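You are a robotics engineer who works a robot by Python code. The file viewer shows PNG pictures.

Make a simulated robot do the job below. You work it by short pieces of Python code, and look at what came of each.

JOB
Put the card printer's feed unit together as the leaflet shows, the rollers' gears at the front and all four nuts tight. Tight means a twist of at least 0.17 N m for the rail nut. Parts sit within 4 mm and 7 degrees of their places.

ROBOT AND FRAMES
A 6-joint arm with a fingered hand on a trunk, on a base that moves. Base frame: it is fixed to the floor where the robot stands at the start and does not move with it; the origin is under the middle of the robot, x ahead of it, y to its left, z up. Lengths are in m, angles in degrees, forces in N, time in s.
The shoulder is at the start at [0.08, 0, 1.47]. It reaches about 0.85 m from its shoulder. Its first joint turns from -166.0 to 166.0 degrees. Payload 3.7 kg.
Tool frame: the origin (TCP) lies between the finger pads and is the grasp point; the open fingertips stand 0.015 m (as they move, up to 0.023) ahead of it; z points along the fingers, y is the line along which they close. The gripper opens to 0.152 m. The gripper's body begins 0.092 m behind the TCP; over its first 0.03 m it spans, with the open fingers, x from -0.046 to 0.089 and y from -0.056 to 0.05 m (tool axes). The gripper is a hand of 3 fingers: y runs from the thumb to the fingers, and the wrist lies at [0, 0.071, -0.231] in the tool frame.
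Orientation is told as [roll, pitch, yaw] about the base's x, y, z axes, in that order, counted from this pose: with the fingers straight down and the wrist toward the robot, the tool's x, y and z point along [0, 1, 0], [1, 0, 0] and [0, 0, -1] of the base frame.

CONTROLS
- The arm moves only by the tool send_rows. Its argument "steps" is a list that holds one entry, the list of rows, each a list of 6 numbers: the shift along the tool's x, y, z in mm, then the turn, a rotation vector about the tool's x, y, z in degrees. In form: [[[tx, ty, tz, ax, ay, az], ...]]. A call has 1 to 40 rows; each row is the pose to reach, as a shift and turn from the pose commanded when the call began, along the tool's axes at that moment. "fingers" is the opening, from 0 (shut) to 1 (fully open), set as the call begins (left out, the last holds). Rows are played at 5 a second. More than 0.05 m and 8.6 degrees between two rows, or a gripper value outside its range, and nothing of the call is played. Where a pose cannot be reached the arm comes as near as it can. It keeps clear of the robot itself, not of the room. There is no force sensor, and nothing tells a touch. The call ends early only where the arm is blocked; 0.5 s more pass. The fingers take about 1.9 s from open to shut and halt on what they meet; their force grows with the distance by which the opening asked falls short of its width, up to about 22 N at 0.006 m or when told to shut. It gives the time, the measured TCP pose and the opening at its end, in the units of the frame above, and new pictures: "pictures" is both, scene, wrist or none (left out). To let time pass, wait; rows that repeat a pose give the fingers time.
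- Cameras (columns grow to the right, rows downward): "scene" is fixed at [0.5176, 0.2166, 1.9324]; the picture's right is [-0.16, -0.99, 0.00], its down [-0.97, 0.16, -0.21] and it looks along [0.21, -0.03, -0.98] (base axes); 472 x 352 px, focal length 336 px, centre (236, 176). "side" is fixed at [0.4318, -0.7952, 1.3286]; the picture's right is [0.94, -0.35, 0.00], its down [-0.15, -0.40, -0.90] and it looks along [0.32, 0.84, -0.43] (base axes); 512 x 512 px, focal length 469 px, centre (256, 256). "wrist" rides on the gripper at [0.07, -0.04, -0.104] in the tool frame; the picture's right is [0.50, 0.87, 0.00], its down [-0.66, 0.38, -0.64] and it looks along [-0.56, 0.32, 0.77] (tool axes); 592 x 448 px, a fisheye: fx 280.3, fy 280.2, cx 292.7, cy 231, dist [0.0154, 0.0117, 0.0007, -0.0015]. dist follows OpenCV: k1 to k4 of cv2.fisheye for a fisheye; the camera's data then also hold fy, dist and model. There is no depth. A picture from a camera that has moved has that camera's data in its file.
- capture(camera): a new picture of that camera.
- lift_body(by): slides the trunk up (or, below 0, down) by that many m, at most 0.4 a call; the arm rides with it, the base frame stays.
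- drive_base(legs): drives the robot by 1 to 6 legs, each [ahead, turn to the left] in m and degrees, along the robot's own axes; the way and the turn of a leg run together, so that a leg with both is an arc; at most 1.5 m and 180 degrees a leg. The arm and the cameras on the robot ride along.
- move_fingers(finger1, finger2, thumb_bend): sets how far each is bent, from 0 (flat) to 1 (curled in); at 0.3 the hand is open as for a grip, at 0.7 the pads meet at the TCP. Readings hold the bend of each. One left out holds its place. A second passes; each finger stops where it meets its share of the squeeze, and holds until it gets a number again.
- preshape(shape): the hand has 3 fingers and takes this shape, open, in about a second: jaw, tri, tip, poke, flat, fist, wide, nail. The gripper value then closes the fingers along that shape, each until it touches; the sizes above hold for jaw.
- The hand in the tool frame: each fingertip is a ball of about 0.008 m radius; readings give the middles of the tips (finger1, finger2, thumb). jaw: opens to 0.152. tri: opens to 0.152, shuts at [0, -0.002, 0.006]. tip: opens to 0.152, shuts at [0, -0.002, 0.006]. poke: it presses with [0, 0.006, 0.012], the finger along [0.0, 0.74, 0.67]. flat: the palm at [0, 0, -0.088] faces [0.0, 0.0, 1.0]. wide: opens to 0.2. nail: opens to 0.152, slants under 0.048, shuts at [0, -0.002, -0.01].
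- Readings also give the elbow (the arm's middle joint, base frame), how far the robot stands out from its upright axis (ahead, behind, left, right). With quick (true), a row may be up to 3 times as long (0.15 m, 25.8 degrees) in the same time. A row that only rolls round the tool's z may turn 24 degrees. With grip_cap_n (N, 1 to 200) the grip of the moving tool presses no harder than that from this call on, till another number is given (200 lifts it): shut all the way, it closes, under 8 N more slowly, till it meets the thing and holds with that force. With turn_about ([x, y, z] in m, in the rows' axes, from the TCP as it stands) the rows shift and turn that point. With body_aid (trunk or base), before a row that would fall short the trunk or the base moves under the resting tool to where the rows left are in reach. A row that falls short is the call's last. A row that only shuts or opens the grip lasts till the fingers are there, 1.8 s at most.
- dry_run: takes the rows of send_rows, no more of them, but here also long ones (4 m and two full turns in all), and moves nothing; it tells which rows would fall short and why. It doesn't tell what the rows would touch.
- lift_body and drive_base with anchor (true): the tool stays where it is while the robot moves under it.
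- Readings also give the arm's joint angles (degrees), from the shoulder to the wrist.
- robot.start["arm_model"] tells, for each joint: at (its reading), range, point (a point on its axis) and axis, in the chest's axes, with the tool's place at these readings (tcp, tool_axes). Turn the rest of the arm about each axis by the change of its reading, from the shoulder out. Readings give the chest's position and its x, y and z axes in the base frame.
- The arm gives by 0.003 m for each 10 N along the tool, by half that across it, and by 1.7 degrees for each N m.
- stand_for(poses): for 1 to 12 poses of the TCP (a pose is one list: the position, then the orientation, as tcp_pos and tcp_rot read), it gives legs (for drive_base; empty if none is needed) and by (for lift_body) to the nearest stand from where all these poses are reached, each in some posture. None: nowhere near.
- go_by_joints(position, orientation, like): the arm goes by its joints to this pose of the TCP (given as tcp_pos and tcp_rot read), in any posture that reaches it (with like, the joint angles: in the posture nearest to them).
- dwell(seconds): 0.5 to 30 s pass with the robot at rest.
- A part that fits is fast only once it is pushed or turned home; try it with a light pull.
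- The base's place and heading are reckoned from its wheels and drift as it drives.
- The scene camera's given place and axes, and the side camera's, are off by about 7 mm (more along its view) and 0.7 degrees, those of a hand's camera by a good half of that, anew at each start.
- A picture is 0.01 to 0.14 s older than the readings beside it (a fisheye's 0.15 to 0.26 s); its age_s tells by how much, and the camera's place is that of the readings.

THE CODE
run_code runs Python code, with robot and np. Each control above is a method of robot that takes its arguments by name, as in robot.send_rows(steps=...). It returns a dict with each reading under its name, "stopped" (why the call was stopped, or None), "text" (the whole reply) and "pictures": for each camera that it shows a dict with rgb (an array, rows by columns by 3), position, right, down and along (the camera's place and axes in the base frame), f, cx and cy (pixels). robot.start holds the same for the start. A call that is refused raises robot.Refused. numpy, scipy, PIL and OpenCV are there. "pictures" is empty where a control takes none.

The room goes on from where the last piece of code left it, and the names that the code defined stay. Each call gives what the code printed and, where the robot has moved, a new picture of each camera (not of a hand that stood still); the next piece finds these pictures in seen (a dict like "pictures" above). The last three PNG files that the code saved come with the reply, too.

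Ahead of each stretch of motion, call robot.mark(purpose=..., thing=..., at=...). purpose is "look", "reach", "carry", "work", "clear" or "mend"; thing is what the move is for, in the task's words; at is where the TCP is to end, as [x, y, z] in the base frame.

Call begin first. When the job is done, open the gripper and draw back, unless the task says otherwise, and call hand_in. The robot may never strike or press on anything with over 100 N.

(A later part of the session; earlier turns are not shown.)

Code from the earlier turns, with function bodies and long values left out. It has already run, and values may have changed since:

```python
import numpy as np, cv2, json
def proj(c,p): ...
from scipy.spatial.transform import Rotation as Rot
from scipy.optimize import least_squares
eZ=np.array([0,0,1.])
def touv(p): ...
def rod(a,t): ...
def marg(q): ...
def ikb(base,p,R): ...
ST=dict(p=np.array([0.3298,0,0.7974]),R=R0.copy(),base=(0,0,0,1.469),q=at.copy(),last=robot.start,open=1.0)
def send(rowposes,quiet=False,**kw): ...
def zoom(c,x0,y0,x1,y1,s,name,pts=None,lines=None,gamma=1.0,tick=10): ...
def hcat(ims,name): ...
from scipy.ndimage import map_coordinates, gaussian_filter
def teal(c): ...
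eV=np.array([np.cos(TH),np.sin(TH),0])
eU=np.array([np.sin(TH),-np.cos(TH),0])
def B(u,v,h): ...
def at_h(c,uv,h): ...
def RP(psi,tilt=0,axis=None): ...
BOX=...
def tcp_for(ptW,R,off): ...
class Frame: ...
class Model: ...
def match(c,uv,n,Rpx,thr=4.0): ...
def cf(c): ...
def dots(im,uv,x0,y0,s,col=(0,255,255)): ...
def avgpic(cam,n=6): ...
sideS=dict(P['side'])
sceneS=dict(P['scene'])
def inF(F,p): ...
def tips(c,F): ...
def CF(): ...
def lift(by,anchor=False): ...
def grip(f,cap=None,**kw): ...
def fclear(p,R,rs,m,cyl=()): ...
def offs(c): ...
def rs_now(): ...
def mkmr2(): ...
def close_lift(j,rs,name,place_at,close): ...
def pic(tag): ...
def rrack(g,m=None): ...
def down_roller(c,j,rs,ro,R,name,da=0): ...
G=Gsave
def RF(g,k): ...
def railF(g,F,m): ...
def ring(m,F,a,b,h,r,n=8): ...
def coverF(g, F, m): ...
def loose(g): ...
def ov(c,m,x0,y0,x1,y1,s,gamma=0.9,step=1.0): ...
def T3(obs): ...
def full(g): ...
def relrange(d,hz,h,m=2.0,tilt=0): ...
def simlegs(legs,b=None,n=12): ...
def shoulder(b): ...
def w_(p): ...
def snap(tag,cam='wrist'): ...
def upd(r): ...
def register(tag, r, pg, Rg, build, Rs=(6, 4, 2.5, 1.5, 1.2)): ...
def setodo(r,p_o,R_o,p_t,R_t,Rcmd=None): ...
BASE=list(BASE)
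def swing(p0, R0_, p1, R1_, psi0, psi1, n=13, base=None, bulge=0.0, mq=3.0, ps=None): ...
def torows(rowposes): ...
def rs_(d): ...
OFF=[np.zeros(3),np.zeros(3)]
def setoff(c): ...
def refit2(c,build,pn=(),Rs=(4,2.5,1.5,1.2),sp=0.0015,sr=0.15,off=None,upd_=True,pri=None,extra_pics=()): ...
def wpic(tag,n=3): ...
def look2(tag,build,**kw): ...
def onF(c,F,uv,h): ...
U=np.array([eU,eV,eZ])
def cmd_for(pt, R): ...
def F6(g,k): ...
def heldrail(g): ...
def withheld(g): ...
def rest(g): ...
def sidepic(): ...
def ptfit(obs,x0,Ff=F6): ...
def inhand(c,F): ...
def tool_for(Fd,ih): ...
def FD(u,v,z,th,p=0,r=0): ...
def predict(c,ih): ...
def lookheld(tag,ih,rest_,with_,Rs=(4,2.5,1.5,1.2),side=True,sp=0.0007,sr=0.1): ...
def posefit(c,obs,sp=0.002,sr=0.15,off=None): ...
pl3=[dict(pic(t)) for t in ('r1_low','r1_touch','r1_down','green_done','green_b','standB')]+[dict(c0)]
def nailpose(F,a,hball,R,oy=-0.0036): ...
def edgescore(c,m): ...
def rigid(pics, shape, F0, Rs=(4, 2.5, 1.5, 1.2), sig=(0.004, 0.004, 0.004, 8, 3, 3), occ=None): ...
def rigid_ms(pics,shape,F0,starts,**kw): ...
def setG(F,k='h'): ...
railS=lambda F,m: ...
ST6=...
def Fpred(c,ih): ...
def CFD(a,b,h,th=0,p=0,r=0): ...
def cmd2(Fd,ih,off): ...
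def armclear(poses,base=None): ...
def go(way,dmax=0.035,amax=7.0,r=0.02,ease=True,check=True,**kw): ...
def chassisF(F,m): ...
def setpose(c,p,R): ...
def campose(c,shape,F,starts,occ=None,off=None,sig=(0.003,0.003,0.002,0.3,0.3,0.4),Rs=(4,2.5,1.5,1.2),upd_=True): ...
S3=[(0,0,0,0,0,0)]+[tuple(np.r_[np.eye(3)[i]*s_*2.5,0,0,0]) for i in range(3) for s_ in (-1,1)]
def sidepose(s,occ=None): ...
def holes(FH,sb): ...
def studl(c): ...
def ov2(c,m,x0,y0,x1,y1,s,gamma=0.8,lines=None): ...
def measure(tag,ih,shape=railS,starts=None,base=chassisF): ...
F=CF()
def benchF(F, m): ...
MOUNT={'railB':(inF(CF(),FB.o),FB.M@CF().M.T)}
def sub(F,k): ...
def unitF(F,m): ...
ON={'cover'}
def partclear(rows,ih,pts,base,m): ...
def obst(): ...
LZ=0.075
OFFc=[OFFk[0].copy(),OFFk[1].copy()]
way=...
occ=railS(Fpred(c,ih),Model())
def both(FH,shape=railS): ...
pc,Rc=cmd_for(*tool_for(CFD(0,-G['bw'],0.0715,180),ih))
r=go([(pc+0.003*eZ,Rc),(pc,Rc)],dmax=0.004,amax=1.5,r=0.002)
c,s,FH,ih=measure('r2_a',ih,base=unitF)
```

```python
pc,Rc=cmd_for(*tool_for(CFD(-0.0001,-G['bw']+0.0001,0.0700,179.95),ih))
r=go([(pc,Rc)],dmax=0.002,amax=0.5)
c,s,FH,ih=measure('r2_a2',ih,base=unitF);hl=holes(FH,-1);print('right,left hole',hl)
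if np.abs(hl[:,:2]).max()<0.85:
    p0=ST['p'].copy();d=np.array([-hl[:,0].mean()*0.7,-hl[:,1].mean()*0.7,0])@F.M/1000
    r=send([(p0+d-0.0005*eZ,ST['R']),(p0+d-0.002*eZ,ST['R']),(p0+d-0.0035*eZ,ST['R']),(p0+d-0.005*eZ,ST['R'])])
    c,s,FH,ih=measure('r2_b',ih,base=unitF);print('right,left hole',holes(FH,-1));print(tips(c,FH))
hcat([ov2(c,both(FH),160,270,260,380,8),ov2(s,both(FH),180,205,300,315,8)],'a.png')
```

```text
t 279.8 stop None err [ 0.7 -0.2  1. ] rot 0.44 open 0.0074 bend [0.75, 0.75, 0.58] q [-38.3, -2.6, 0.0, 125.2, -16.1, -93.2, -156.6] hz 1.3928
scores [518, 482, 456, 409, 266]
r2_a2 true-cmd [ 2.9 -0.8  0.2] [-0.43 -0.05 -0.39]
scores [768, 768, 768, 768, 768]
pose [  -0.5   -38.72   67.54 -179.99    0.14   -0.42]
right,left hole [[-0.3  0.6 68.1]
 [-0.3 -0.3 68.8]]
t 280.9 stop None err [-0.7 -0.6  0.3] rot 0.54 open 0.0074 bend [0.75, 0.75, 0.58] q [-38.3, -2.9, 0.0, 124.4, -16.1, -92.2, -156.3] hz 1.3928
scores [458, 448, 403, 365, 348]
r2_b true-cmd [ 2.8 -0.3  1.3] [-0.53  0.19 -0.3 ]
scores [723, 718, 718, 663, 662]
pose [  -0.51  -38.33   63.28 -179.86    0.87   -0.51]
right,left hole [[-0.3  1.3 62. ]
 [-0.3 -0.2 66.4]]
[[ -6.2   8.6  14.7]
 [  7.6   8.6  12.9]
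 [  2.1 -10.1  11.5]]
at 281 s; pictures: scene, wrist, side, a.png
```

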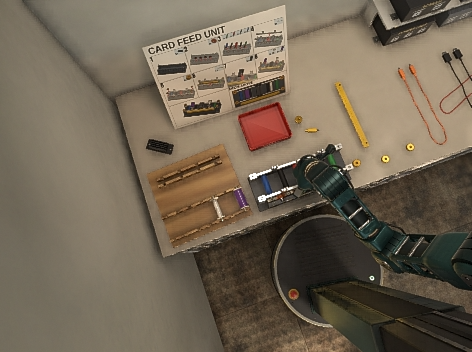

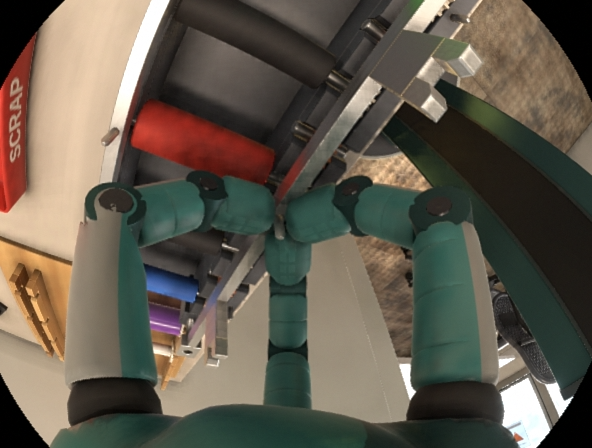

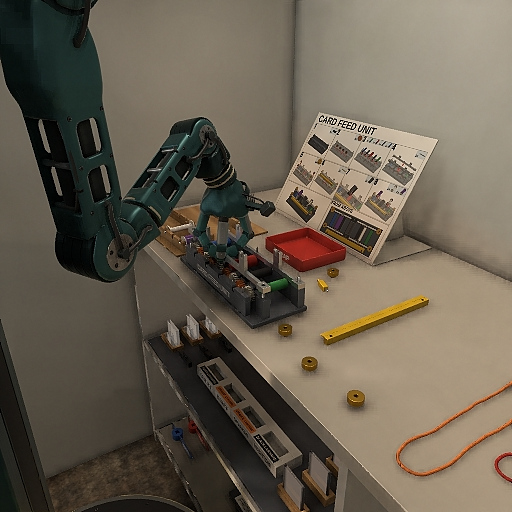

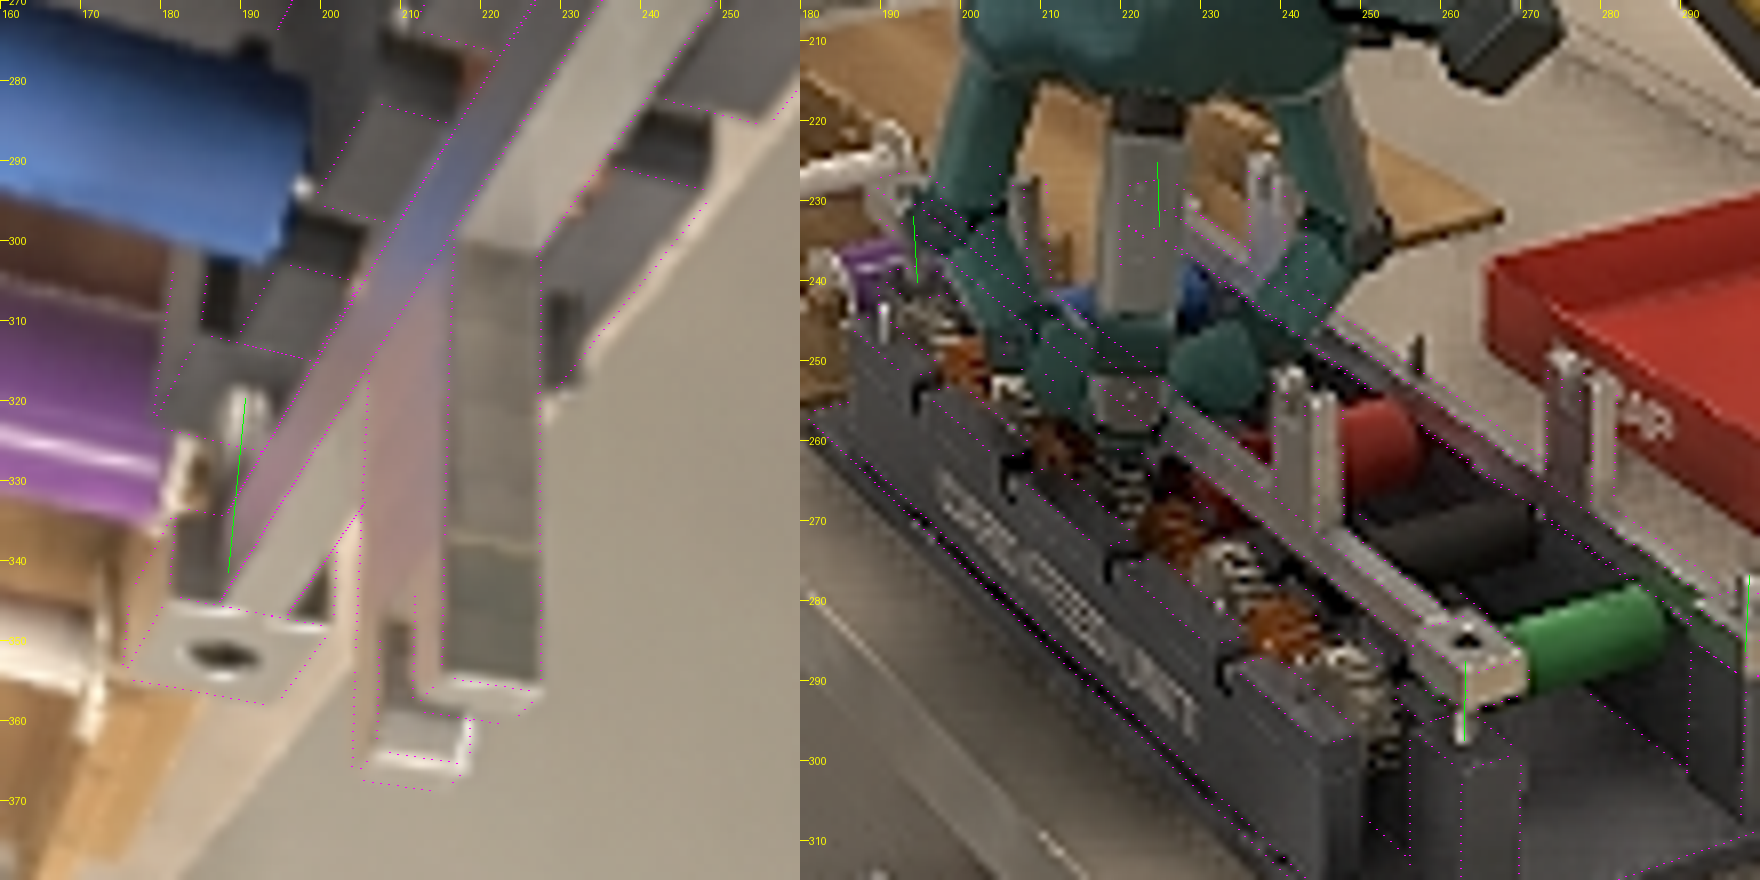

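```python
p0=ST['p'].copy();Rn=rod(eZ,np.radians(-0.35))@ST['R']
r=send([(p0+0.0002*eU,Rn),(p0+0.0003*eU-0.001*eZ,Rn),(p0+0.0003*eU-0.002*eZ,Rn)])
c,s,FH,ih=measure('r2_c',ih,base=unitF);print('right,left hole',holes(FH,-1));print(tips(c,FH))
hcat([ov2(c,both(FH),160,270,260,380,8),ov2(s,both(FH),180,205,300,315,8)],'a.png')
```

```text
t 281.7 stop None err [ 0.4 -1.2  1.4] rot 0.49 open 0.0074 bend [0.75, 0.75, 0.58] q [-38.3, -3.1, 0.0, 124.2, -16.3, -91.9, -155.8] hz 1.3928
scores [451, 415, 404, 389, 258]
r2_c true-cmd [ 2.8 -0.7  1.6] [-0.55  0.16 -0.43]
scores [741, 740, 739, 737, 735]
pose [ -0.11 -38.73  61.44 179.71   0.9   -0.63]
right,left hole [[ 0.1 -0.2 60.1]
 [ 0.1  0.5 64.7]]
[[ -6.1   8.6  14.8]
 [  7.6   8.6  12.9]
 [  2.1 -10.1  11.6]]
at 282 s; pictures: scene, wrist, side, a.png
```

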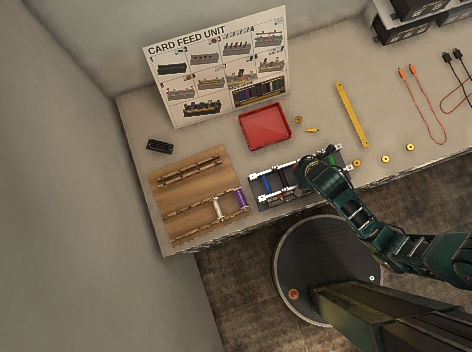

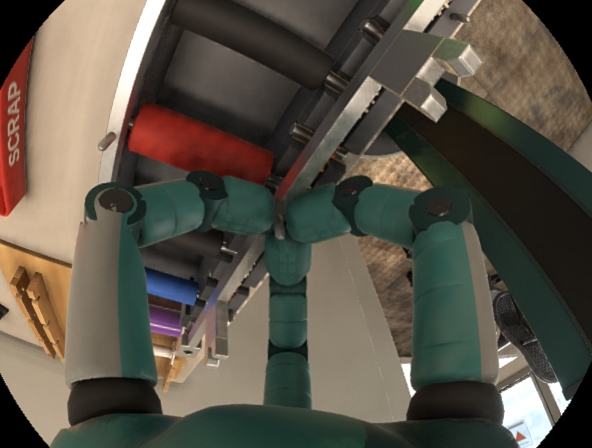

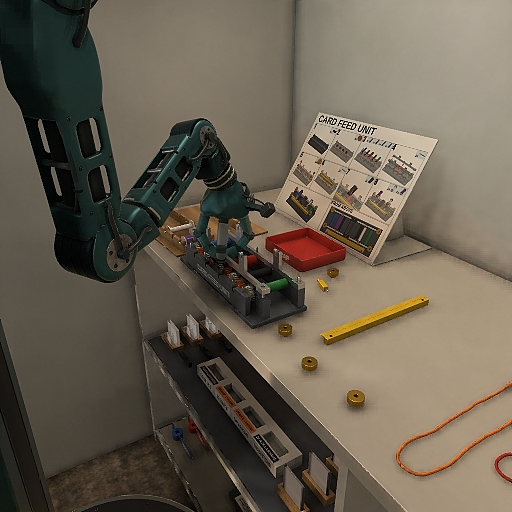

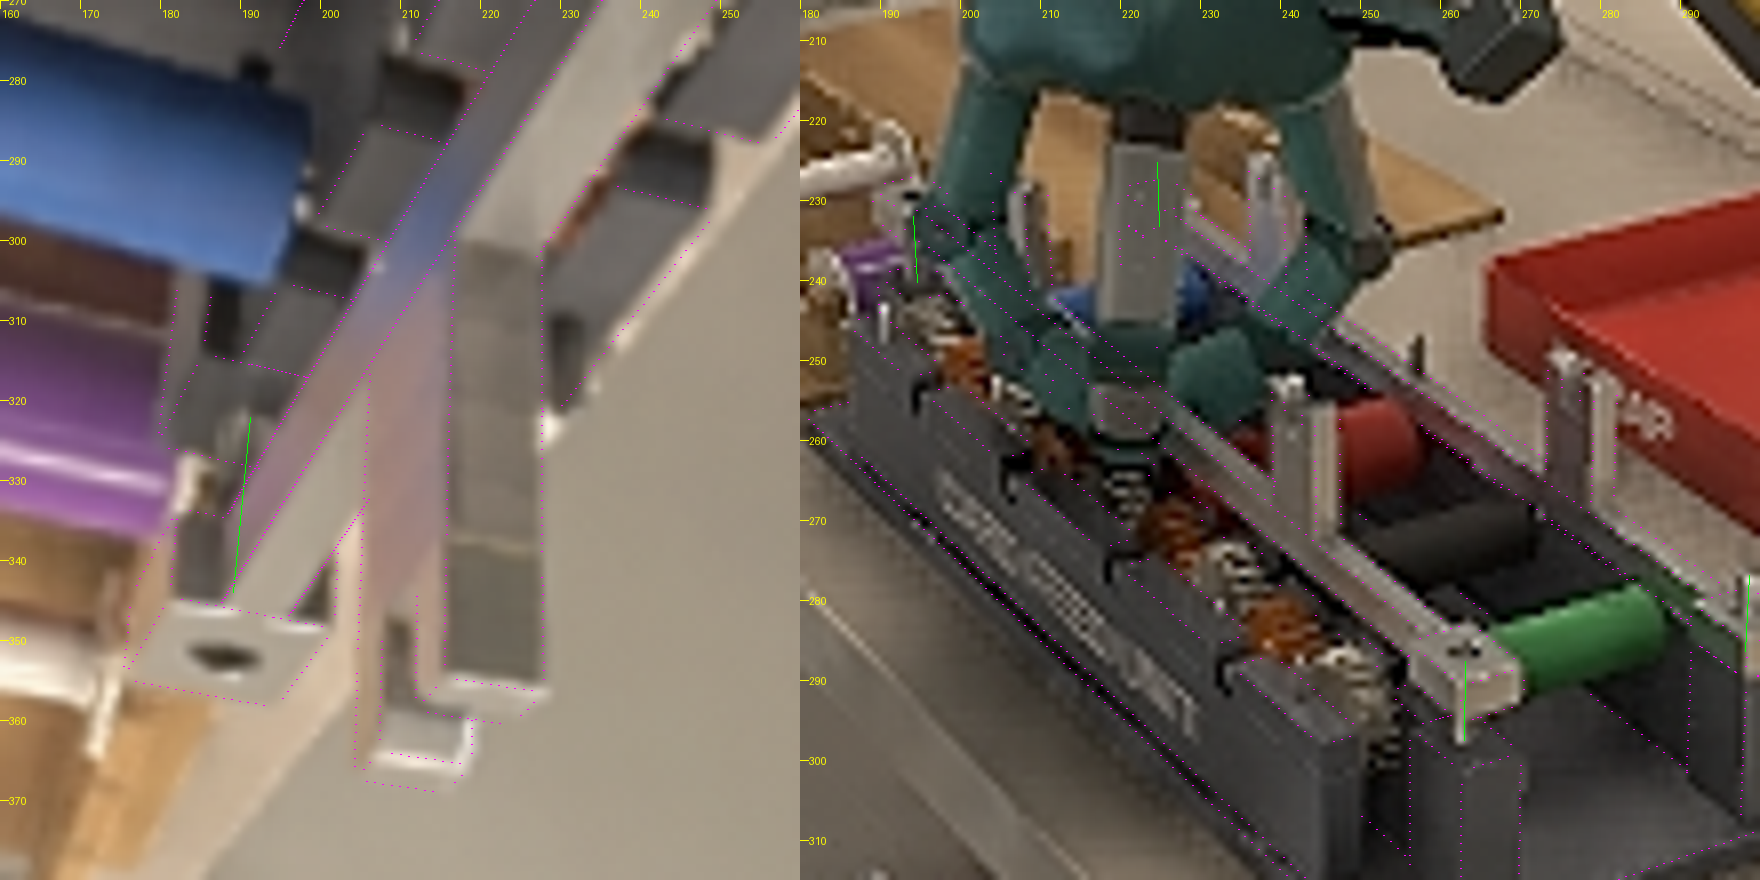

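```python
pc,Rc=cmd_for(*tool_for(CFD(0,-G['bw']+0.0001,0.0548,179.87,0.15,-0.5),ih))
r=go([(pc,Rc)],dmax=0.003,amax=0.5)
c,s,FH,ih=measure('r2_d',ih,base=unitF);hl=holes(FH,-1);print('right,left hole',hl);print(tips(c,FH))
if hl[:,2].max()<58.5:
    robot.mark(purpose='clear',thing='front rail',at=(ST['p']+0.05*eZ).tolist())
    r=grip(0.2,6)
    c=wpic('r2_done');s=sidepic();Fs=CFD(0,-G['bw'],G['hw'],180)
    campose(c,unitF,CF(),S3[:5],occ=railS(Fs,Model()),sig=(0.0015,0.0015,0.0015,0.15,0.15,0.2),Rs=(3,2,1.2))
    FH=rigid_ms([c,s],railS,Fs,[(0,0,0,0,0,0),(0,0,3,0,0,0),(0,0,3,0,1,0),(0,0,3,0,-1,0)]);setG(FH);print(holes(FH,-1))
hcat([ov2(c,both(FH),100,0,520,390,2.3),ov2(s,both(FH),180,205,320,315,6.5)],'a.png')
```

```text
t 283.2 stop None err [ 1.1 -0.4  0.5] rot 0.38 open 0.0074 bend [0.75, 0.75, 0.58] q [-38.9, -3.5, 0.0, 122.7, -17.2, -90.3, -155.1] hz 1.3928
scores [497, 455, 453, 272, 256]
r2_d true-cmd [ 3.1 -0.1  1.5] [-0.14  0.18 -0.44]
scores [759, 758, 757, 757, 751]
pose [  0.01 -38.14  53.82 179.85   0.09  -0.93]
right,left hole [[ 0.2  0.8 54.5]
 [ 0.2  0.7 55. ]]
[[ -6.1   8.6  14.8]
 [  7.6   8.6  13. ]
 [  2.  -10.1  11.6]]
t 284.5 stop None err [ 1.1 -0.4  0.5] rot 0.4 open 0.0295 bend [0.68, 0.68, 0.53] q [-38.9, -3.5, 0.0, 122.7, -17.2, -90.3, -155.1] hz 1.3928
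[[0.02, 0.0123, -0.0098], [-0.0203, 0.0129, -0.0099], [-0.0001, -0.0242, -0.0094]]
scores [472, 442, 442, 282, 274]
r2_done true-cmd [2.5 0.2 1. ] [-0.28  0.03 -0.49]
scores [775, 684, 637, 564]
pose [ -0.06 -38.16  46.46 179.95  -0.08   0.55]
[[ 0.2  1.  47.6]
 [ 0.2  0.4 47.2]]
at 285 s; pictures: scene, wrist, side, a.png
```

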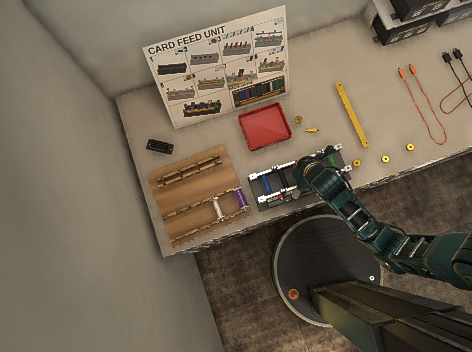

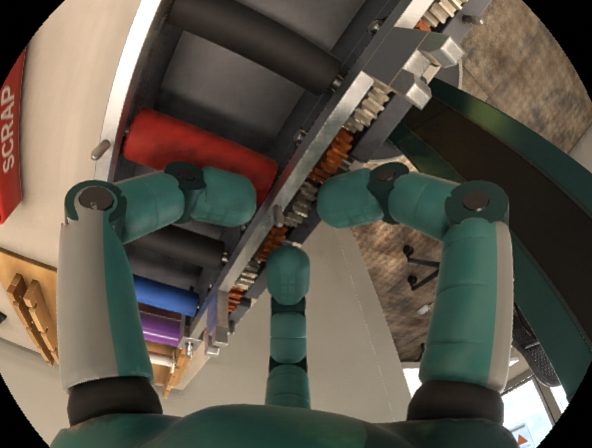

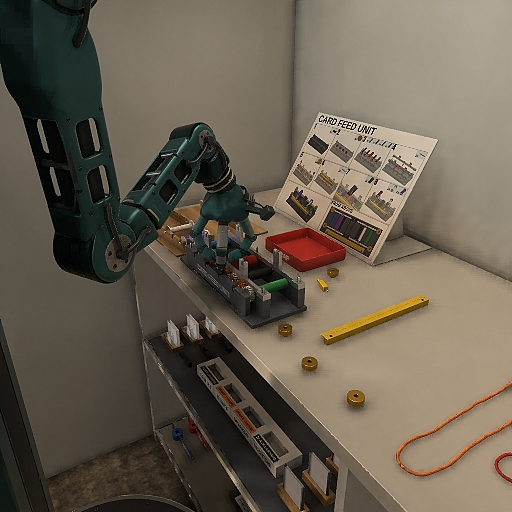

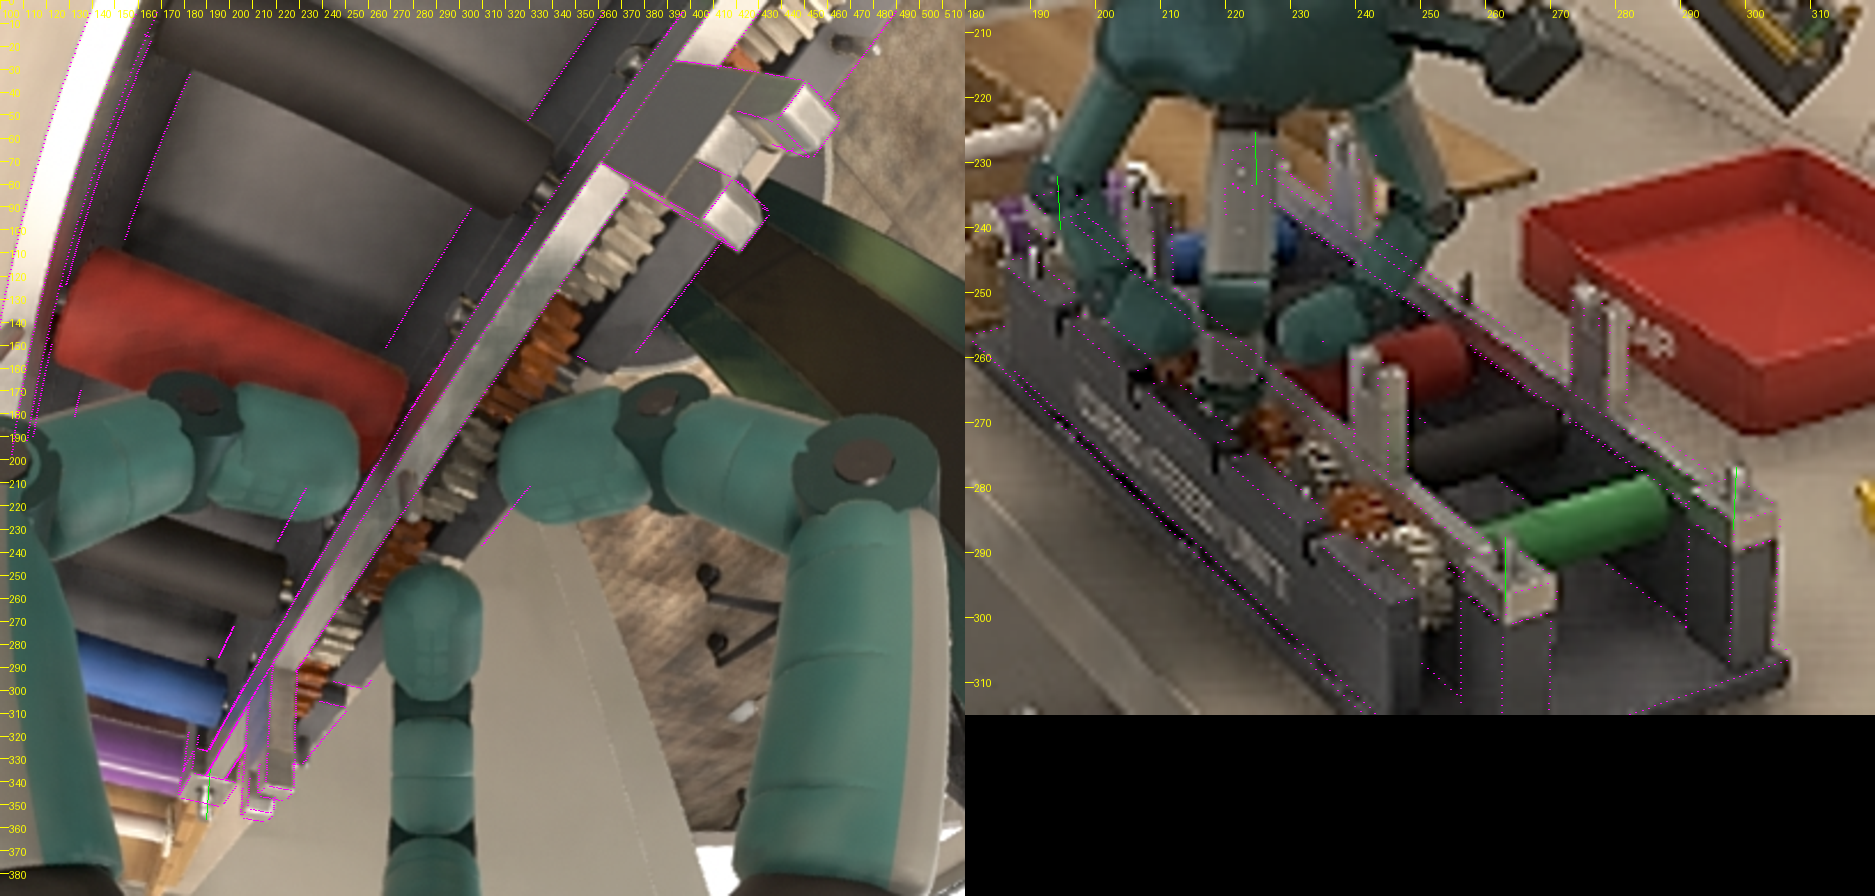

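```python
MOUNT['railF']=(inF(CF(),FH.o),FH.M@CF().M.T);BOX['railF']=([-0.086,-0.042,0],[0.086,-0.034,0.091])
def nutpts(c,o,M,r,H,n=36,hole=0.003):
    cam=(np.array(c['position'])-o)@M.T;t0=np.arctan2(cam[1],cam[0]);Ln=np.hypot(cam[0],cam[1]);al=np.arccos(min(1,r/Ln))
    Q=[];T=[];K=[]
    for t in t0+np.linspace(0,2*np.pi,n,endpoint=False): Q.append((r*np.cos(t),r*np.sin(t),H));T.append((-np.sin(t),np.cos(t),0));K.append(0 if np.cos(t-t0)<np.cos(al) else 1)
    for t in t0+np.linspace(-al*0.9,al*0.9,n//2): Q.append((r*np.cos(t),r*np.sin(t),0));T.append((-np.sin(t),np.cos(t),0));K.append(2)
    for s_ in (-1,1):
        for z in (0.25,0.5,0.75): Q.append((r*np.cos(t0+s_*al),r*np.sin(t0+s_*al),z*H));T.append((0,0,1));K.append(3)
    if hole and c.get('model'):
        for t in t0+np.linspace(0,2*np.pi,12,endpoint=False): Q.append((hole*np.cos(t),hole*np.sin(t),H));T.append((-np.sin(t),np.cos(t),0));K.append(4)
    return o+np.array(Q)@M,np.array(T)@M,np.array(K)
NUT=dict(r=0.0125,H=0.011,hole=0.003)
def isteal(c):
    if '_t' not in c:
        A=np.asarray(c['rgb']).astype(float);c['_t']=((teal(c)>0.12)&(A[...,2]>A[...,0]*1.05)).astype(float)
    return c['_t']
def fitnut(pics,x0,free=(0,1),sig=(0.004,0.004,0.003,3,3,0.002,0.003,0.001),Rs=(4,2.5,1.5,1.2),kinds=(0,1,2,3,4),verbose=True):
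    # x: u,v,h(bottom),tilt about u,tilt about v,r,H,hole
    x=np.array(list(x0)+[0,0,NUT['r'],NUT['H'],NUT['hole']][len(x0)-3:],float);x0=x.copy();free=list(free);sig=np.array(sig)
    def geo(c,x): return nutpts(c,B(*x[:3]),(Rot.from_rotvec(np.radians(x[3]*eU+x[4]*eV)).as_matrix()@U.T).T,x[5],x[6],hole=x[7])
    cams=[cf(c) for c in pics]
    for Rp in Rs:
        Ms=[]
        for c,cc_ in zip(pics,cams):
            w_=bool(c.get('model'));Q,T,K=geo(cc_,x);uv=proj(cc_,Q);tg=proj(cc_,Q+T*1e-4)-uv;tg/=np.linalg.norm(tg,axis=1,keepdims=True);n=np.stack([-tg[:,1],tg[:,0]],1)
            q,ok=match(c,uv,n,Rp if w_ else max(Rp/2.5,1.2));ok&=np.isin(K,kinds)
            for s_ in (-2,0,2):
                qq=q+n*s_*(1 if w_ else 0.6);ok&=map_coordinates(isteal(c),[qq[:,1]-.5,qq[:,0]-.5],order=1)<0.3
            Ms.append((cc_,q,n,ok,1.0 if w_ else 0.6))
        def res(y):
            xx=x0.copy();xx[free]+=y*sig[free];r=[]
            for cc_,q,n,ok,w2 in Ms:
                e=((proj(cc_,geo(cc_,xx)[0])-q)*n).sum(1)[ok]/max(0.4,Rp/4);r.append(np.sign(e)*np.sqrt(2*np.log1p(e*e/2))*w2)
            return np.r_[np.concatenate(r),y]
        y=least_squares(res,(x-x0)[free]/sig[free]).x;x=x0.copy();x[free]+=y*sig[free]
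    if verbose: print('nut',(x*[1e3,1e3,1e3,1,1,1e3,1e3,1e3]).round(2),[int(m[3].sum()) for m in Ms])
    return x
def shownut(c,x,size=400,gamma=0.9,pad=1.7):
    Q,T,K=nutpts(cf(c),B(*x[:3]),(Rot.from_rotvec(np.radians(x[3]*eU+x[4]*eV)).as_matrix()@U.T).T,x[5],x[6],n=72,hole=x[7]);uv=proj(cf(c),Q);m_=uv.mean(0);h=int(np.abs(uv-m_).max()*pad)+1;x0,y0=int(m_[0])-h,int(m_[1])-h;s_=size/(2*h)
    return dots(zoom(c,x0,y0,x0+2*h,y0+2*h,s_,None,gamma=gamma),uv,x0,y0,s_,(255,0,255))
s=avgpic('side',12);s['d']=sideS['d'].copy();sc=avgpic('scene',12);sc['d']=sceneS['d'].copy();sN,scN=s,sc
pD=[pl3[0],pl3[1],pic('r1_flat'),pic('r1_back3'),pl3[-1],s]
xD=fitnut(pD,[0.0735,0.181,G['bz']],free=(0,1,5,6,7),Rs=(6,4,2.5,1.5,1.2))
hcat([shownut(k,xD,300) for k in pD],'a.png')
NUT.update(r=xD[5],H=xD[6],hole=xD[7])
NX={'D':xD}
for k,(u,v) in dict(A=(0.196,-0.026),B=(0.291,-0.046),C=(0.385,-0.036)).items(): NX[k]=fitnut([s],[u,v,G['bz']],Rs=(8,5,3,2))
hcat([shownut(s,NX[k],300) for k in 'ABC']+[shownut(sc,NX[k],300) for k in 'ABC'],'b.png')
```

```text
nut [ 74.3  181.54  -5.     0.     0.    12.03  12.71   3.01] [71, 66, 65, 64, 72, 58]
nut [194.4  -25.04  -5.     0.     0.    12.03  12.71   3.01] [60]
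nut [290.61 -44.62  -5.     0.     0.    12.03  12.71   3.01] [60]
nut [386.14 -35.45  -5.     0.     0.    12.03  12.71   3.01] [60]
at 285 s; pictures: a.png, b.png
```

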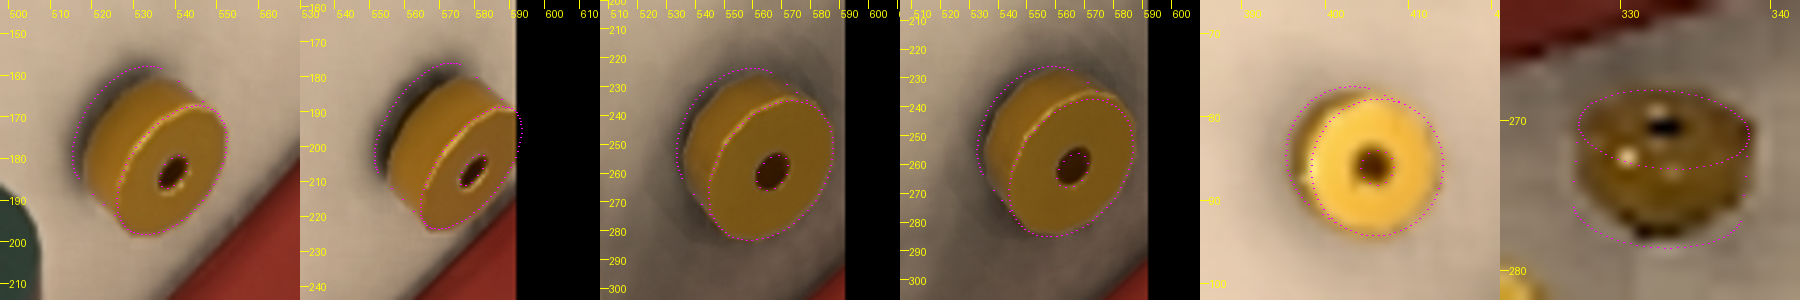

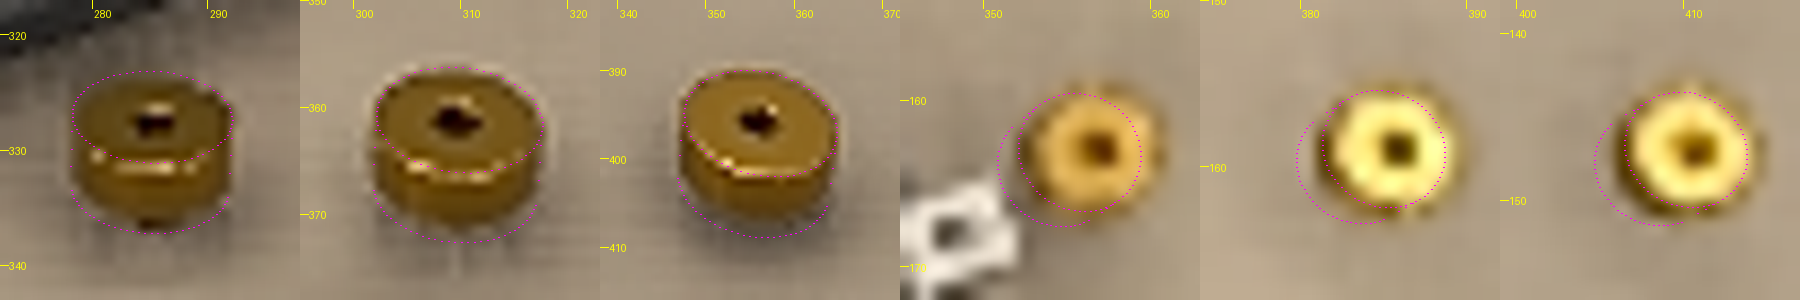

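```python
NUT.update(H=0.010,r=0.012,hole=0.003)
xD=fitnut(pD,[0.0755,0.181,G['bz']],free=(0,1,5,6),Rs=(2.5,1.5,1.2),sig=(0.002,0.002,0.003,3,3,0.001,0.001,0.001),kinds=(0,1,3,4));NX['D']=xD
for k in 'ABC': NX[k]=fitnut([s,sc],[NX[k][0]+0.001,NX[k][1]+0.002,G['bz']],Rs=(4,3,2),kinds=(0,1,3))
hcat([shownut(k,xD,300) for k in pD],'a.png')
hcat([shownut(s,NX[k],300) for k in 'ABC']+[shownut(sc,NX[k],300) for k in 'ABC'],'b.png')
def psirange(p,hz,base=None,side=1,m=2.0):
    b_=(*(base or BASE)[:3],hz);sh=shoulder(b_);d=(touv(p)-sh)[:2];rho=np.degrees(np.arctan2(-d[0],d[1]));ok=[]
    for rl in range(0,181,2):
        q=ikb(b_,p,RP(rho+side*rl))
        if q is not None and marg(q)>m and q[3]>24: ok.append(rho+side*rl)
    return (round(ok[0]),round(ok[-1])) if ok else None
for sa in (-1,1):
    for sb in (-1,1): print(sa,sb,[psirange(CF()(sa*0.145,sb*G['bw'],0.062),hz) for hz in (1.39,1.43,1.475)])
for k in 'ABCD': print(k,[psirange(B(NX[k][0],NX[k][1],0.008),hz) for hz in (1.39,1.43,1.475)])
```

```text
nut [ 73.54 181.19  -5.     0.     0.    12.4   10.5    3.  ] [28, 25, 40, 39, 54, 42]
nut [193.71 -24.34  -5.     0.     0.    12.    10.     3.  ] [42, 42]
nut [289.33 -43.53  -5.     0.     0.    12.    10.     3.  ] [42, 42]
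nut [384.24 -33.43  -5.     0.     0.    12.    10.     3.  ] [42, 42]
-1 -1 [(139, 215), (127, 215), (111, 217)]
-1 1 [(122, 208), (108, 208), (56, 210)]
1 -1 [(100, 166), (90, 168), (78, 168)]
1 1 [(94, 166), (82, 166), (68, 168)]
A [(74, 158), (62, 158), (46, 160)]
B [(54, 140), (42, 140), (24, 142)]
C [(35, 129), (21, 129), (-43, 129)]
D [(72, 178), (94, 178), (122, 180)]
at 285 s; pictures: a.png, b.png
```

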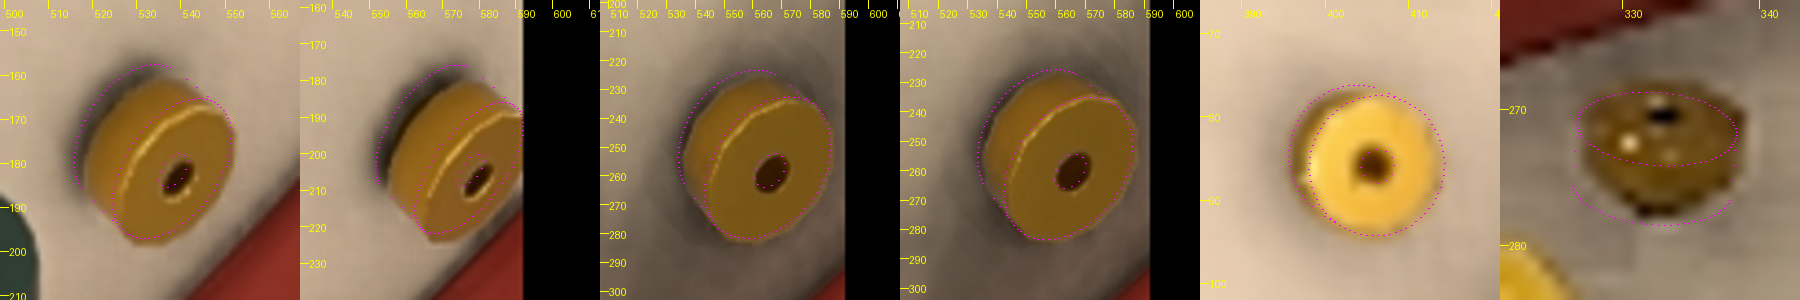

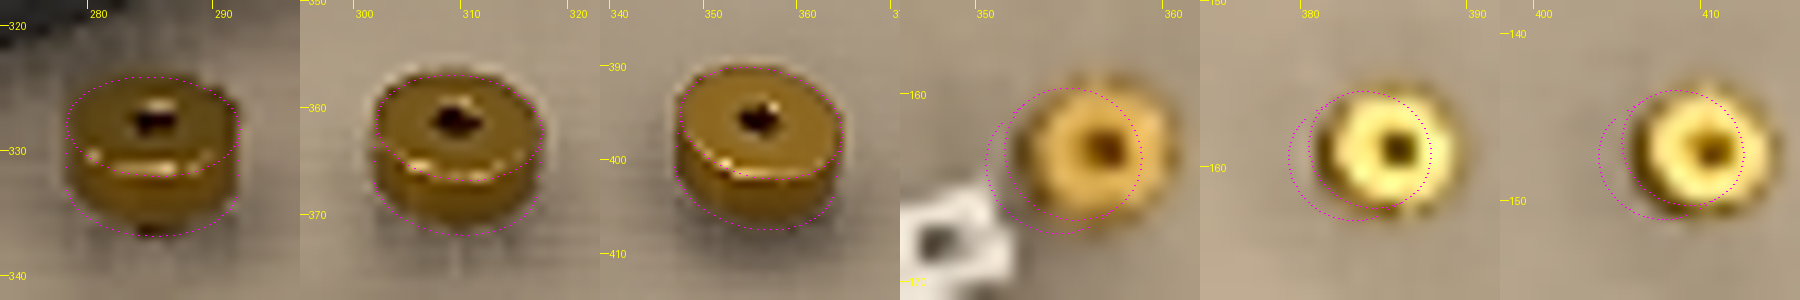

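```python
pD_=T3([(pD[0],(538.5,183.2)),(pD[2],(566.9,259.8)),(pD[4],(405.3,85.7)),(s,(332.9,270.4))])
for k,uv,uv2 in (('A',(285.3,327.6),(356.7,163.0)),('B',(309.4,361.3),(385.7,158.8)),('C',(355.8,395.6),(410.6,147.0))):
    q=at_h(cf(s),uv,pD_[2]);print(k,(q*1000).round(1));T3([(s,uv),(sc,uv2)]);NX[k][:2]=q[:2]
xD=fitnut(pD,[pD_[0],pD_[1],pD_[2]-0.010],free=(0,1,2,5,6,7),Rs=(1.5,1.2),sig=(0.001,0.001,0.001,3,3,0.001,0.001,0.001));NX['D']=xD
hcat([shownut(k,xD,300) for k in pD],'a.png')
```

```text
[ 75.2 181.7   8.1] [0.5 0.4 0.8 0.8]
A [196.2 -26.    8.1]
[196.9 -26.1   8.7] [0.4 0.4]
B [290.9 -45.8   8.1]
[291.9 -45.7   9. ] [0.7 0.7]
C [385.7 -35.8   8.1]
[386.5 -36.4   9.2] [0.2 0.2]
nut [ 75.22 181.6   -0.97   0.     0.    12.06   9.26   3.01] [71, 67, 70, 70, 72, 60]
at 285 s; pictures: a.png
```

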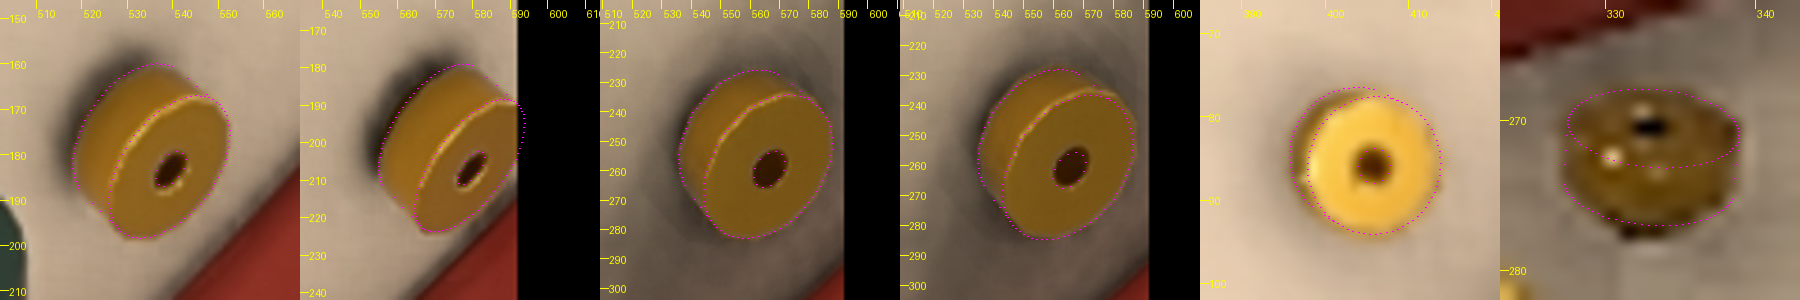

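```python
NUT.update(r=0.012,H=0.0093,hole=0.003);NTOP=0.0083
for k in 'ABC': NX[k]=np.array([NX[k][0]+0.0003,NX[k][1],NTOP-NUT['H'],0,0,NUT['r'],NUT['H'],0.003])
def obst():
    m=unitF(CF(),Model())
    for sa in (-1,1):
        for sb in (-1,1): m.box(CF(),sa*0.145-0.003,sa*0.145+0.003,sb*G['bw']-0.003,sb*G['bw']+0.003,0,0.069)
    m.box(Frame(0,0,0),-0.115,0.047,0.1,0.245,-0.005,0.03);m.box(Frame(0,0,0),0.065,0.112,0.115,0.142,-0.005,0.008)
    if 'cover' in ON: coverF(G,RF(G,'cv_'),m)
    return m
mo=obst();oJ=np.array([0,0,0.006])
for k,rng_ in (('A',range(60,161,10)),('B',range(30,141,15)),('D',range(120,181,10))):
    print(k,[(ps,min(fclear(tcp_for(B(*NX[k][:2],G['bz']+0.011),RP(ps),oJ),RP(ps),[0.028]*3,mo)['box'])) for ps in rng_])
mo2=unitF(CF(),Model())
for r_ in (0.02,0.026): print(r_,[(ps,min(fclear(tcp_for(CF()(0.145,-G['bw'],0.068),RP(ps),oJ),RP(ps),[r_]*3,mo2)['box'])) for ps in range(80,171,15)])
```

```text
A [(60, -8.0), (70, 0.0), (80, 6.8), (90, 6.4), (100, 5.4), (110, 3.1), (120, 0.4), (130, -1.5), (140, -2.5), (150, -6.7), (160, -11.0)]
B [(30, 48.1), (45, 37.9), (60, 28.5), (75, 21.7), (90, 20.0), (105, 24.4), (120, 32.3), (135, 41.9)]
D [(120, -10.3), (130, -10.3), (140, -10.3), (150, -10.3), (160, -10.3), (170, -10.3), (180, -10.3)]
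0.02 [(80, 5.4), (95, 4.9), (110, 4.1), (125, 3.3), (140, 2.6), (155, 2.5), (170, 3.5)]
0.026 [(80, 6.6), (95, 8.6), (110, 7.8), (125, 4.5), (140, 2.6), (155, 2.6), (170, 4.4)]
at 285 s; pictures: none, as the robot has not moved
```

```python
robot.mark(purpose='clear',thing='front rail',at=(ST['p']+0.083*eZ).tolist())
r=lift(0.083)
robot.mark(purpose='reach',thing='nut',at=B(*NX['A'][:2],0.012).tolist())
r=robot.preshape(shape='tri');upd(r);ST['open']=1.0;print(r['fingertips'])
def jawpose(pt,R): return cmd_for(tcp_for(pt,R,oJ),R)
OFF[0]=np.array([3.5,-2.0,0.0])@U/1000
RA_=RP(90);pa,Ra=jawpose(B(*NX['A'][:2],G['bz']+0.040),RA_)
way=[(B(0.13,-0.035,0.125),RP(125)),(pa+0.045*eZ,RP(93)),(pa,Ra)]
r=go(way,dmax=0.03,amax=7.5,r=[0,0.04,0.03,0],fingers=0.26,grip_cap_n=6);print(r['fingertips'])
ON={'unit','cover'}
c=wpic('nA_low');campose(c,benchF,CF(),S3);s=sidepic()
x=fitnut([c],NX['A'][:3],Rs=(6,4,2,1.2));print(NX['A'][:3]*1000)
hcat([ov(c,benchF(CF(),Model()),0,0,592,448,1.9),shownut(c,x,600)],'a.png')
```

```text
t 286.0 stop None err [-0.  -1.3  0. ] rot 0.31 open 0.0297 bend [0.68, 0.68, 0.53] q [-38.8, -3.4, 0.0, 123.0, -17.2, -90.6, -155.3] hz 1.4734
[[0.0708, 0.0413, 0.0063], [-0.0724, 0.0403, 0.0071], [-0.0003, -0.0815, 0.0068]]
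t 290.5 stop None err [-0.5  1.3 -0.9] rot 0.65 open 0.0389 bend [0.6, 0.6, 0.6] q [-7.7, -2.4, 0.0, 98.8, -39.6, -94.4, -94.7] hz 1.4733
[[0.0238, 0.0139, 0.0064], [-0.0245, 0.0139, 0.0059], [-0.0007, -0.0277, 0.0063]]
scores [580, 578, 570, 456, 312, 293, 267]
nA_low true-cmd [ 3.1 -5.2  0.1] [-0.84  0.44 -0.47]
nut [197.19 -26.66  -1.     0.     0.    12.     9.3    3.  ] [71]
[196.4805 -26.0056  -1.    ]
at 291 s; pictures: scene, wrist, side, a.png
```

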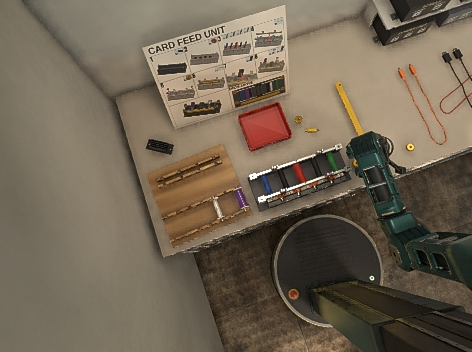

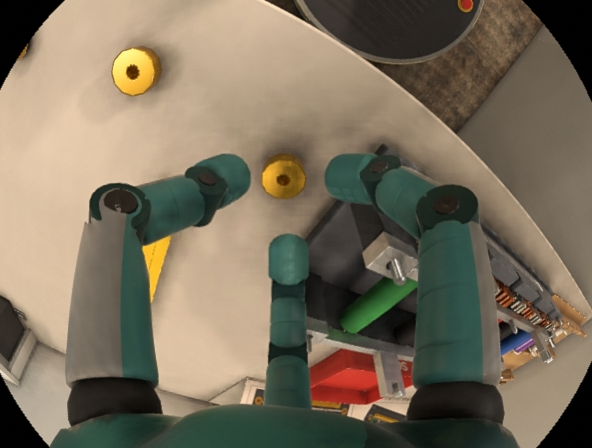

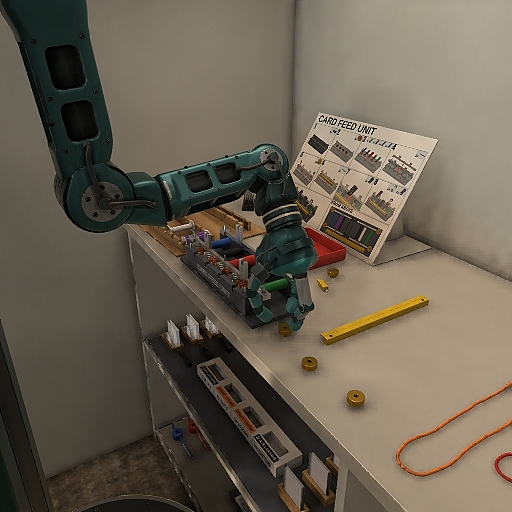

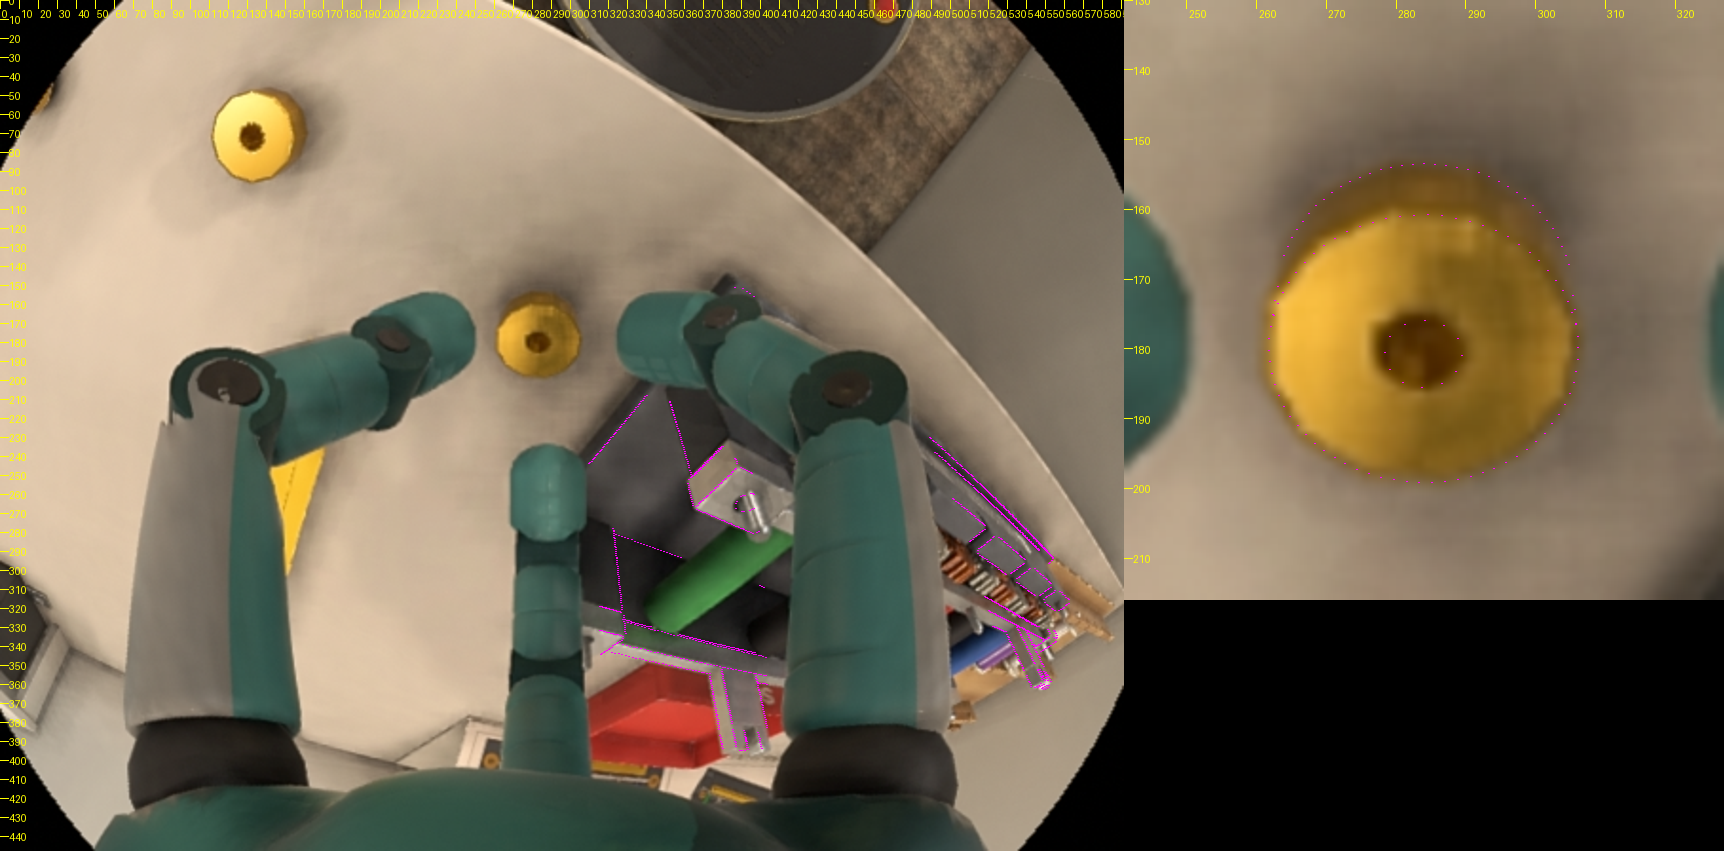

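```python
NUT['hole']=0.0035;NX['A']=x
pa,Ra=jawpose(B(*x[:2],G['bz']+0.0118),RA_)
r=go([(pa+0.012*eZ,Ra),(pa,Ra)],dmax=0.008,amax=2,r=0.004)
c=wpic('nA_down');campose(c,benchF,CF(),S3[:5],sig=(0.001,0.001,0.001,0.15,0.15,0.15),Rs=(3,2,1.2))
x=fitnut([c],NX['A'][:3],Rs=(4,2,1.2));x2=fitnut([c],NX['A'][:3],free=(0,1,2),Rs=(4,2,1.2))
FN=Frame(x[0],x[1],0,G['bz']);print(tips(c,FN))
hcat([ov(c,benchF(CF(),Model()),0,0,592,448,1.9),shownut(c,x,600)],'a.png')
```

```text
t 292.2 stop None err [-0.   0.1 -0.1] rot 0.13 open 0.039 bend [0.6, 0.6, 0.6] q [-8.2, -2.1, 0.0, 92.1, -40.2, -89.1, -89.8] hz 1.4734
scores [489, 487, 485, 411, 306]
nA_down true-cmd [ 3.1 -5.3 -0.1] [-0.54  0.03 -0.43]
nut [197.52 -26.85  -1.     0.     0.    12.     9.3    3.5 ] [70]
nut [197.51 -26.85  -1.05   0.     0.    12.     9.3    3.5 ] [71]
[[-14.2 -23.7  11. ]
 [-14.2  24.6  11.7]
 [ 27.4   0.9  11.5]]
at 292 s; pictures: scene, wrist, side, a.png
```

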